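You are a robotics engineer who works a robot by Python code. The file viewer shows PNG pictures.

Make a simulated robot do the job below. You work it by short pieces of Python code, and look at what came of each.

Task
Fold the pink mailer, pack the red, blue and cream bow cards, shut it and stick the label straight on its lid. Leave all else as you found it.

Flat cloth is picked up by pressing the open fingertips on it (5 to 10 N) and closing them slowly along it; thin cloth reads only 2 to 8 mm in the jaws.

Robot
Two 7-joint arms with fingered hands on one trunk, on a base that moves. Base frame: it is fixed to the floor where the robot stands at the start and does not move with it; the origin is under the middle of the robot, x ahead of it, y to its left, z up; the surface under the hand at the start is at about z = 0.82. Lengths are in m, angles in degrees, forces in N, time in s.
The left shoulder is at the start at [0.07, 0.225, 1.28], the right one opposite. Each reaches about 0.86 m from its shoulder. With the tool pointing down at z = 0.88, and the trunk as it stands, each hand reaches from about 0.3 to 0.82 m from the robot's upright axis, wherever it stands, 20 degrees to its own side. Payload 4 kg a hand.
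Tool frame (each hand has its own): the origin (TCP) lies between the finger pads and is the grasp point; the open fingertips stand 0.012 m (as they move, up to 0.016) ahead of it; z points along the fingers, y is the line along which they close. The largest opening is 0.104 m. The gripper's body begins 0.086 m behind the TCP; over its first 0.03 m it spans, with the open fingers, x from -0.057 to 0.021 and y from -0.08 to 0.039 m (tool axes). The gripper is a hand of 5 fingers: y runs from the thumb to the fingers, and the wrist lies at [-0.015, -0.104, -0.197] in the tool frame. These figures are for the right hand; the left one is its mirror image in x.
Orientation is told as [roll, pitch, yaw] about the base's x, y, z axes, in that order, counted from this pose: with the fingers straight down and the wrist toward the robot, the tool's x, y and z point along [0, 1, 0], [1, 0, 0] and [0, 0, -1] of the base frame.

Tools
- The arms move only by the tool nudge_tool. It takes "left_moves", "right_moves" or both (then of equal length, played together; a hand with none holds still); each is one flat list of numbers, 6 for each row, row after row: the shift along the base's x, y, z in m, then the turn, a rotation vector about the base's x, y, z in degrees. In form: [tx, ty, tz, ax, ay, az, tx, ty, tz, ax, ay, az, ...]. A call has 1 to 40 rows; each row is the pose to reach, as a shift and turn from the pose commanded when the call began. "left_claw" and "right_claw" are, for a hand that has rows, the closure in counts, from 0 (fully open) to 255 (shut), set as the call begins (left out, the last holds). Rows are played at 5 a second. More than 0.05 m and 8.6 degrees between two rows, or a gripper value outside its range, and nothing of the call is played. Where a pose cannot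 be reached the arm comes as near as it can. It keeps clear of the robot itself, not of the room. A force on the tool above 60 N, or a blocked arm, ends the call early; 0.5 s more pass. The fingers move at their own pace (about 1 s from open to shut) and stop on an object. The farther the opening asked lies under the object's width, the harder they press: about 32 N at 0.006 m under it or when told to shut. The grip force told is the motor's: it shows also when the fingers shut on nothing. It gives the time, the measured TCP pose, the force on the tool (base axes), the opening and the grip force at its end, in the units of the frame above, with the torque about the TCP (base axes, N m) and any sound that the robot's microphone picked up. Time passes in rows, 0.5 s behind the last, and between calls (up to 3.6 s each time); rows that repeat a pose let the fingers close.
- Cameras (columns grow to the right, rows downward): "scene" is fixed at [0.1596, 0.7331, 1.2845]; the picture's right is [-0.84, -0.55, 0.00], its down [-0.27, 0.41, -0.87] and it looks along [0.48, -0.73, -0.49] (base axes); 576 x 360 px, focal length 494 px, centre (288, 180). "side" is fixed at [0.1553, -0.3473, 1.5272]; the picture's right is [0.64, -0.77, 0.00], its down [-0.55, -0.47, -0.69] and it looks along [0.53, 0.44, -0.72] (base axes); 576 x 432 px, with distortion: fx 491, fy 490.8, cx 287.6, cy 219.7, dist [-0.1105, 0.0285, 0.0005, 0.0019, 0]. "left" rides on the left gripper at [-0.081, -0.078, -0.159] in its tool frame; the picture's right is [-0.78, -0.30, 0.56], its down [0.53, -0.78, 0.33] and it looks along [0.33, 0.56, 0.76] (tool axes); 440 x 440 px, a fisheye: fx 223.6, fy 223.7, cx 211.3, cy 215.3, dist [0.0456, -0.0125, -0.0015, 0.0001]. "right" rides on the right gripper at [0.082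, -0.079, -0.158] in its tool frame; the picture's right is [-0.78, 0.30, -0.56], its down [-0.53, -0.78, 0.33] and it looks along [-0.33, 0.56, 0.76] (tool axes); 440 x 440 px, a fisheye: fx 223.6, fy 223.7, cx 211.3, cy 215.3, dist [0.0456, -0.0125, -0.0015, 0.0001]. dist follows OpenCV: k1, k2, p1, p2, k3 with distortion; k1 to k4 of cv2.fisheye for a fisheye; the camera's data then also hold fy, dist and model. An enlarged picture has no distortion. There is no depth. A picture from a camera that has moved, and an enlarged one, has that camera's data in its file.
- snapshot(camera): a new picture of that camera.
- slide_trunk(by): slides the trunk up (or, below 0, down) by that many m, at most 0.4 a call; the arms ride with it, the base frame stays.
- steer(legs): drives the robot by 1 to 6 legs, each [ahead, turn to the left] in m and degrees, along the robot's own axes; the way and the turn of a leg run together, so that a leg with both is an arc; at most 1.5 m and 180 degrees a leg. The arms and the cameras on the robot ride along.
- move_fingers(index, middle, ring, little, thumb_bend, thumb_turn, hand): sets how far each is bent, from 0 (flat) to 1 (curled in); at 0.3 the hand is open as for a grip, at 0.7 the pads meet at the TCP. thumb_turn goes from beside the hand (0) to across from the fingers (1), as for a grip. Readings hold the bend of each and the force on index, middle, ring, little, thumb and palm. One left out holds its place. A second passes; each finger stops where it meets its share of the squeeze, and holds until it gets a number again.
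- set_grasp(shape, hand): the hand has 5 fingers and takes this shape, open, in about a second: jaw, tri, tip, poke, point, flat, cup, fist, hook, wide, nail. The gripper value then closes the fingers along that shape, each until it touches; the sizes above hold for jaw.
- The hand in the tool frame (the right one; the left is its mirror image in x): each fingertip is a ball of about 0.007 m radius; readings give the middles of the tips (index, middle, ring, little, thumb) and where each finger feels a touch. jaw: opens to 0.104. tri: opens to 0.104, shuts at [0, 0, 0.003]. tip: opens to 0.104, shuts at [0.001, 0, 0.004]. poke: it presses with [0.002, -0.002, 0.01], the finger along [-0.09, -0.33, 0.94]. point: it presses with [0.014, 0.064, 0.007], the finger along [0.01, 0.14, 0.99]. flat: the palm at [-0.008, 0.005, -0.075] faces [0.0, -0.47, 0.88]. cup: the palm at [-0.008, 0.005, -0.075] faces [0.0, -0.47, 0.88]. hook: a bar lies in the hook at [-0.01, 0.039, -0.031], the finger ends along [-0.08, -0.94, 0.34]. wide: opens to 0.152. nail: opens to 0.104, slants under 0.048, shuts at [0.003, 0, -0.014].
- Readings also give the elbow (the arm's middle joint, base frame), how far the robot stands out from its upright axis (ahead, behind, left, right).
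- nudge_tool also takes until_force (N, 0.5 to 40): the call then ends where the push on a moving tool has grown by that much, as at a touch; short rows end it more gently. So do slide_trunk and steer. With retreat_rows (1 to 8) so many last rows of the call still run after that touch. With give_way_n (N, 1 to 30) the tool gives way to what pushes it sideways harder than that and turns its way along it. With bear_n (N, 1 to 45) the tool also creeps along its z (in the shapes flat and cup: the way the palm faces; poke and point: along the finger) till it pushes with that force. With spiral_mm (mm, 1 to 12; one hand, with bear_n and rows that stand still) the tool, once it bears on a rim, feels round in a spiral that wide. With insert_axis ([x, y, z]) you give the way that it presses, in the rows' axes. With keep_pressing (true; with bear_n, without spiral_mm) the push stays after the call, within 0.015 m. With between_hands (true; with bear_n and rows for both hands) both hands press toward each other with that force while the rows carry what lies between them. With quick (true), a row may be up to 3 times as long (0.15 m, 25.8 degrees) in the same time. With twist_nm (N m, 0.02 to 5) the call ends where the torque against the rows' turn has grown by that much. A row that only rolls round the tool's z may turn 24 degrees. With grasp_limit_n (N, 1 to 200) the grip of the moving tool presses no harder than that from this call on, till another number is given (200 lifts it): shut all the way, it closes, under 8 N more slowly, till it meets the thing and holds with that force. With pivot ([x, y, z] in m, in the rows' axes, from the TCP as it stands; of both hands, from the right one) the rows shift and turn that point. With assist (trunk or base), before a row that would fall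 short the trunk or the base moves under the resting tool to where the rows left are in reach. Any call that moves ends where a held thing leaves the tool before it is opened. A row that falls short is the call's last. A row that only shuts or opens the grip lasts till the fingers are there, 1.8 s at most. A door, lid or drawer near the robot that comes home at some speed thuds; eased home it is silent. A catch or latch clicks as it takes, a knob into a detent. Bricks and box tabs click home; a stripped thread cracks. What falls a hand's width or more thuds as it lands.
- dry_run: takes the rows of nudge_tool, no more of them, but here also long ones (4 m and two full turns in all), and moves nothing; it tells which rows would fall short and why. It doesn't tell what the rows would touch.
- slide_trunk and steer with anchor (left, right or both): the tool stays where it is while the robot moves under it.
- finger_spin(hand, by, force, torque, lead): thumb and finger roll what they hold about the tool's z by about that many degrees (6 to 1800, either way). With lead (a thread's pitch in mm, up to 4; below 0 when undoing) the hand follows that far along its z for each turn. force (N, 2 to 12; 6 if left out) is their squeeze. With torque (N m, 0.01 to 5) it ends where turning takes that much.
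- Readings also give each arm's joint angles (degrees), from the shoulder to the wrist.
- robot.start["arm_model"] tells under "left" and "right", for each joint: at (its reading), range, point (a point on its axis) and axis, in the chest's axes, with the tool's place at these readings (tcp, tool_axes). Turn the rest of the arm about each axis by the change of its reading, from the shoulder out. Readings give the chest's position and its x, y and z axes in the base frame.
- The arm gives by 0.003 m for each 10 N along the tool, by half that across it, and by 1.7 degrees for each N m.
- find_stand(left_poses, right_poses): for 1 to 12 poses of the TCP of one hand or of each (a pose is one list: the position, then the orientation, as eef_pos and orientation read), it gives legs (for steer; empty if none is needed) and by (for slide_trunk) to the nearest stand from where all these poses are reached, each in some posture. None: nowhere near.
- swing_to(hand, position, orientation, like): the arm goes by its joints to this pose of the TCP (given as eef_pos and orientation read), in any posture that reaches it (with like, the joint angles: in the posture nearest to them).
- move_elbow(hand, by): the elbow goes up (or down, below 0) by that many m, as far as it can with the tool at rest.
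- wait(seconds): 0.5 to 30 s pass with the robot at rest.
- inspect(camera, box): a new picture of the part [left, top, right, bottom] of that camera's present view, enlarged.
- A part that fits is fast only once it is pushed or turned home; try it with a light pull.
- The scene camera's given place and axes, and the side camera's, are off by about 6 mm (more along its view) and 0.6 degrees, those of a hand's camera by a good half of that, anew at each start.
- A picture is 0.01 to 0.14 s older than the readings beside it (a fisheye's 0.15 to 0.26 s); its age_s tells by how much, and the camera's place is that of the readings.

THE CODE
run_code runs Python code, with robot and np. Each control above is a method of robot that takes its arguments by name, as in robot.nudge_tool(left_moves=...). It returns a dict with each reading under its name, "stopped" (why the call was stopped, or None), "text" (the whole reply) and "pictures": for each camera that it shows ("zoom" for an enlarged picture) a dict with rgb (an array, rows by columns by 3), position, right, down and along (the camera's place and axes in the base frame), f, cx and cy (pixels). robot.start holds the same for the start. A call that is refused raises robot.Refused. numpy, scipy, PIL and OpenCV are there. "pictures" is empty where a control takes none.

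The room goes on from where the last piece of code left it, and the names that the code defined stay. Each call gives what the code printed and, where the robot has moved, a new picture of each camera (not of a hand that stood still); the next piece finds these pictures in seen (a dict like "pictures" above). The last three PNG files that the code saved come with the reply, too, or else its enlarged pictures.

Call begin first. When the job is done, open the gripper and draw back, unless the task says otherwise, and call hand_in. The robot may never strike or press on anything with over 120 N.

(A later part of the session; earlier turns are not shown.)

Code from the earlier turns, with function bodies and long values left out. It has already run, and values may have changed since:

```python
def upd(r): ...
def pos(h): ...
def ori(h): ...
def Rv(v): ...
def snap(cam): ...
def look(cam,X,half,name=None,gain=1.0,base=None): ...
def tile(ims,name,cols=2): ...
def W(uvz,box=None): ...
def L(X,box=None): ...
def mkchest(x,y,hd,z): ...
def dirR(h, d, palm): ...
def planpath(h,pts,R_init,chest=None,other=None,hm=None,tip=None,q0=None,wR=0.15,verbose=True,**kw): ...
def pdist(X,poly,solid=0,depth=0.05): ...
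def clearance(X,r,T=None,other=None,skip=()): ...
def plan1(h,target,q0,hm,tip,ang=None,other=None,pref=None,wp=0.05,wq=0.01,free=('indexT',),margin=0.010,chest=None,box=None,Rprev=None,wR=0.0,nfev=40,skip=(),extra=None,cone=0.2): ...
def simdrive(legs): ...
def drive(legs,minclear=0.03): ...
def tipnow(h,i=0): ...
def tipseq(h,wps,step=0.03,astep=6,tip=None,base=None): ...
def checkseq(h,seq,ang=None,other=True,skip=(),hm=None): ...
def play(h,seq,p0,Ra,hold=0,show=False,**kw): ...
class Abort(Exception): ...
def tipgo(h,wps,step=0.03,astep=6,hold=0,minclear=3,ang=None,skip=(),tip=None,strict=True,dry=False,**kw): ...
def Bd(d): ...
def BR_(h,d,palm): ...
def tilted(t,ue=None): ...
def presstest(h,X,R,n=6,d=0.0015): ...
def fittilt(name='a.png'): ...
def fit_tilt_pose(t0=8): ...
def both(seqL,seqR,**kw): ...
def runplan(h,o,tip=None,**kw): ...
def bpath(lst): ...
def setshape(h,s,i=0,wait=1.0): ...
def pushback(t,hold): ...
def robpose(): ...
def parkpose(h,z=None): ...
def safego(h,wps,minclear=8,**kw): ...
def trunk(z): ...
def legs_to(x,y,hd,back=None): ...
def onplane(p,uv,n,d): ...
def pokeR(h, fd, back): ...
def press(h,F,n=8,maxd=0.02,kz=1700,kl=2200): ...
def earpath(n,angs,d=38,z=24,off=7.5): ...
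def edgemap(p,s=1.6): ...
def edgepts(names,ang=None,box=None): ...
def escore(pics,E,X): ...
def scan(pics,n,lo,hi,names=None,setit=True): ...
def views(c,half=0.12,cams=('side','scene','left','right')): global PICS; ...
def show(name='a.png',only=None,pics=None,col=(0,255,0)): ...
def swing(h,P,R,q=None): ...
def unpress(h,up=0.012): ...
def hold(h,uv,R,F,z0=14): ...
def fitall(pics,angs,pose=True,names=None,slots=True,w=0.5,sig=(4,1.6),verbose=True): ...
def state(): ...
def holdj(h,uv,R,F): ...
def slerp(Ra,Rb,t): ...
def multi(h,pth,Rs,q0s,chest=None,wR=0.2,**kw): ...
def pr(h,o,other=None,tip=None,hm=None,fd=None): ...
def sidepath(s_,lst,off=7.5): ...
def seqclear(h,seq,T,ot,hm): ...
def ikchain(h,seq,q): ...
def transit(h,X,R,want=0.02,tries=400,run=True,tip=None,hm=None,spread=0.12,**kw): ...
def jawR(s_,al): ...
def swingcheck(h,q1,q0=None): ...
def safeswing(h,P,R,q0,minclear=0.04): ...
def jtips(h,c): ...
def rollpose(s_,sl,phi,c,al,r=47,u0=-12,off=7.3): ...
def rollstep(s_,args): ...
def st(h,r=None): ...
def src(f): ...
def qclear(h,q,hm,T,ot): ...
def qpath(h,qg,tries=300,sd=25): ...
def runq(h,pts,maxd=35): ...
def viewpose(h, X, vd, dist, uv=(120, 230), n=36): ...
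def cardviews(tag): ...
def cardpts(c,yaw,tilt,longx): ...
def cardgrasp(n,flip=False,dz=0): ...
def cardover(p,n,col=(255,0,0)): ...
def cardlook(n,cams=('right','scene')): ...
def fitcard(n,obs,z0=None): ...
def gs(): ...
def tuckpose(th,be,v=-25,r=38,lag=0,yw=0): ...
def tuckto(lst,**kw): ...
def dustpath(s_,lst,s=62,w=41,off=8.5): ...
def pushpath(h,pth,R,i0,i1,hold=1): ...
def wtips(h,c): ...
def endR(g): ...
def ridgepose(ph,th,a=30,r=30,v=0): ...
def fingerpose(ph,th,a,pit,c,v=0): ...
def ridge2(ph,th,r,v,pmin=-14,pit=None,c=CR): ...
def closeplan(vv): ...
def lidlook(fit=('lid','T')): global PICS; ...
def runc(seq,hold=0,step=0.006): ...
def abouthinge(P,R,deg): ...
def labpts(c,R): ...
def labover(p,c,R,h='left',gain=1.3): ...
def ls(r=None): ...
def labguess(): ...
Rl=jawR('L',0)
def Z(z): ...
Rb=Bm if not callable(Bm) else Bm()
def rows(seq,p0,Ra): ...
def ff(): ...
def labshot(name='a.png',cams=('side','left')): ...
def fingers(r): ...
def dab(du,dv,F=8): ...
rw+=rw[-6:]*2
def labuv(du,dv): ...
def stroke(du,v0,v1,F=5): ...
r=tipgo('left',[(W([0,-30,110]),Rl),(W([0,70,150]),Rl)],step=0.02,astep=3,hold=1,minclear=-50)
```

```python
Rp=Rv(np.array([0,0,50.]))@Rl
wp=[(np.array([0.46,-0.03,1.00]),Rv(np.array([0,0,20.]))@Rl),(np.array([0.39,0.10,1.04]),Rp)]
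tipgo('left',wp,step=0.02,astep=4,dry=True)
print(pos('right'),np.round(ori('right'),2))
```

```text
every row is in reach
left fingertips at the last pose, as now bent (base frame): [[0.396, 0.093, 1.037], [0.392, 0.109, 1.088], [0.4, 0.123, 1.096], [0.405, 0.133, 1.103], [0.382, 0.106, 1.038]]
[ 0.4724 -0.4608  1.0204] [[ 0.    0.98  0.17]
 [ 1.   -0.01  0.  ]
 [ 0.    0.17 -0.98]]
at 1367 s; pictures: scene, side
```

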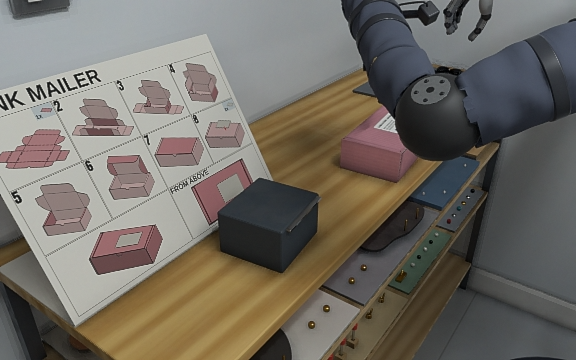

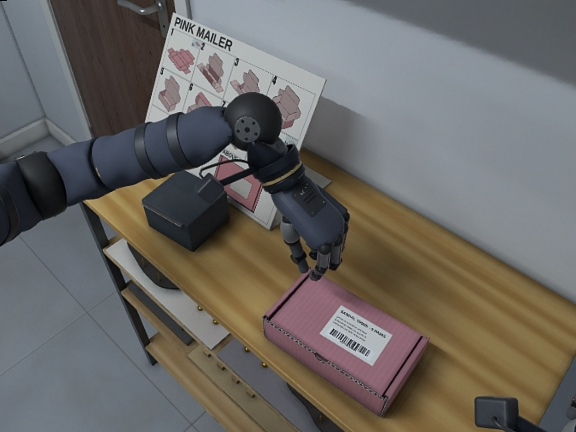

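```python
r=tipgo('left',wp,step=0.02,astep=4,hold=1)
r=robot.nudge_tool(left_moves=[0,0,0,0,0,0]*7,right_moves=[0,0,0,0,0,0]*7,left_claw=0,right_claw=0,grasp_limit_n=200); upd(r)
print(r['stopped'],r['left_opening'],r['right_opening'],pos('left'),pos('right'))
r=robot.wait(seconds=5); upd(r)
print([l for l in r['text'].split('\n') if 'heard' in l])
cc=W([0,0,45])
ims=[look('side',cc,0.14)['rgb'],look('scene',cc,0.13)['rgb']]
tile(ims,'a.png',cols=2)
s0=robot.start['pictures']
tile([s0['side']['rgb'],snap('side')['rgb'],s0['scene']['rgb'],snap('scene')['rgb']],'b.png',cols=2)
```

```text
left tip [-92.8 262.8 216.7] F [0.2, -0.3, 0.3] ff [0.0, 0.0, 0.0, 0.0, 0.0, 0.0] q [ 39  85 -35 134  82 -59  13]
None 0.1018 0.0981 [0.3899 0.0974 1.0426] [ 0.472  -0.4621  1.0212]
[]
at 1382 s; pictures: scene, right, left, side, a.png, b.png
```

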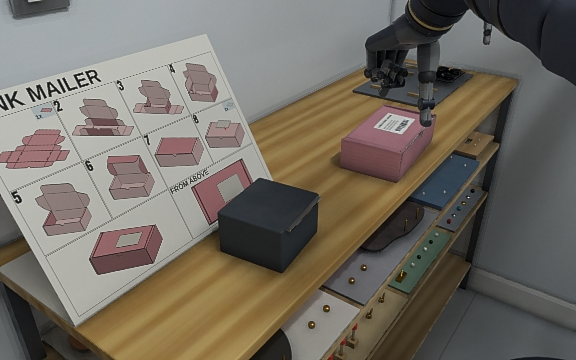

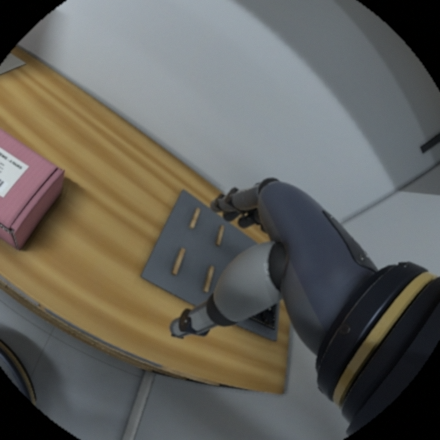

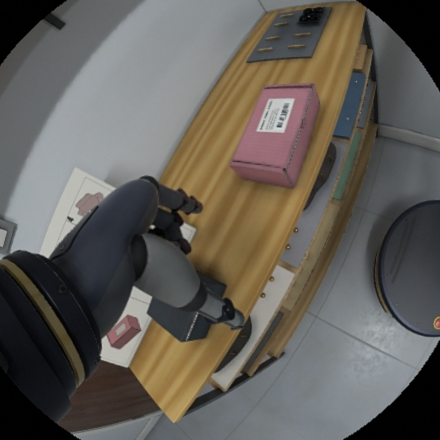

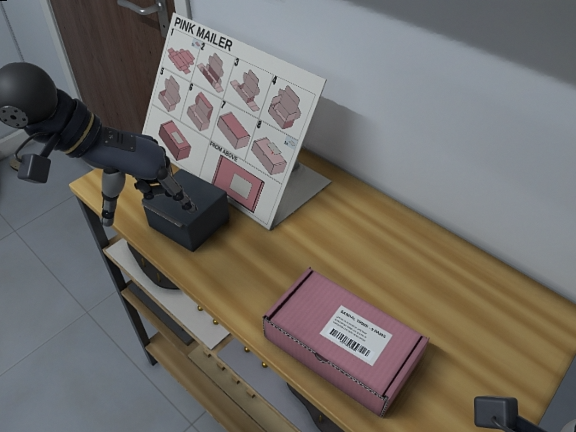

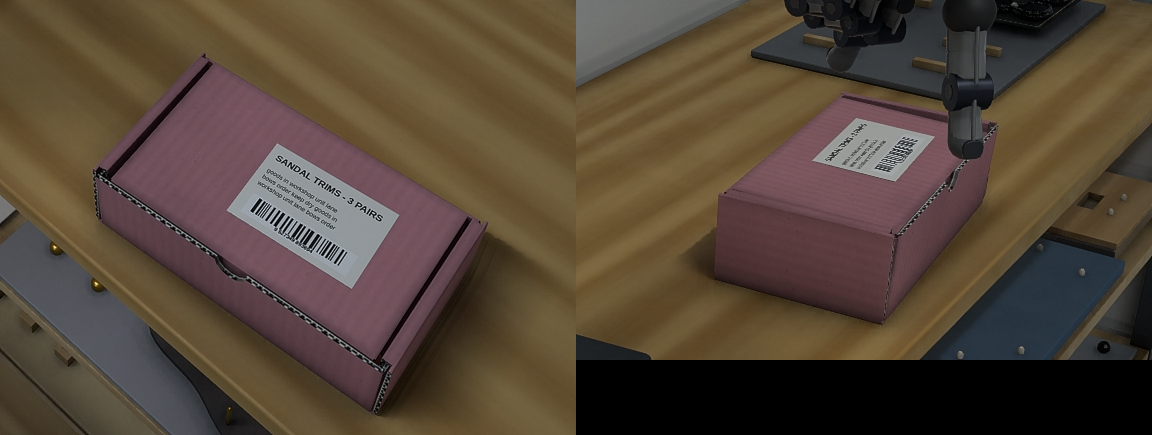

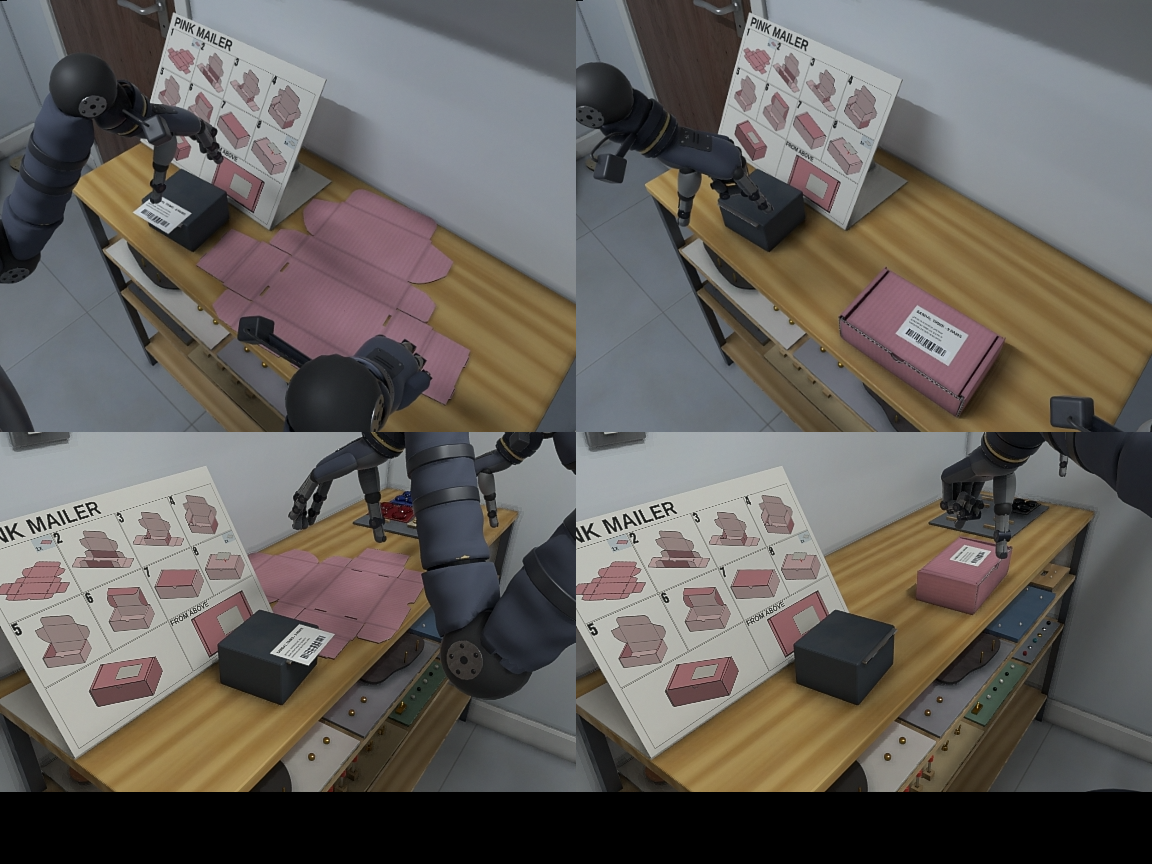

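Request:
hand_in()

```text
Handed in.
```

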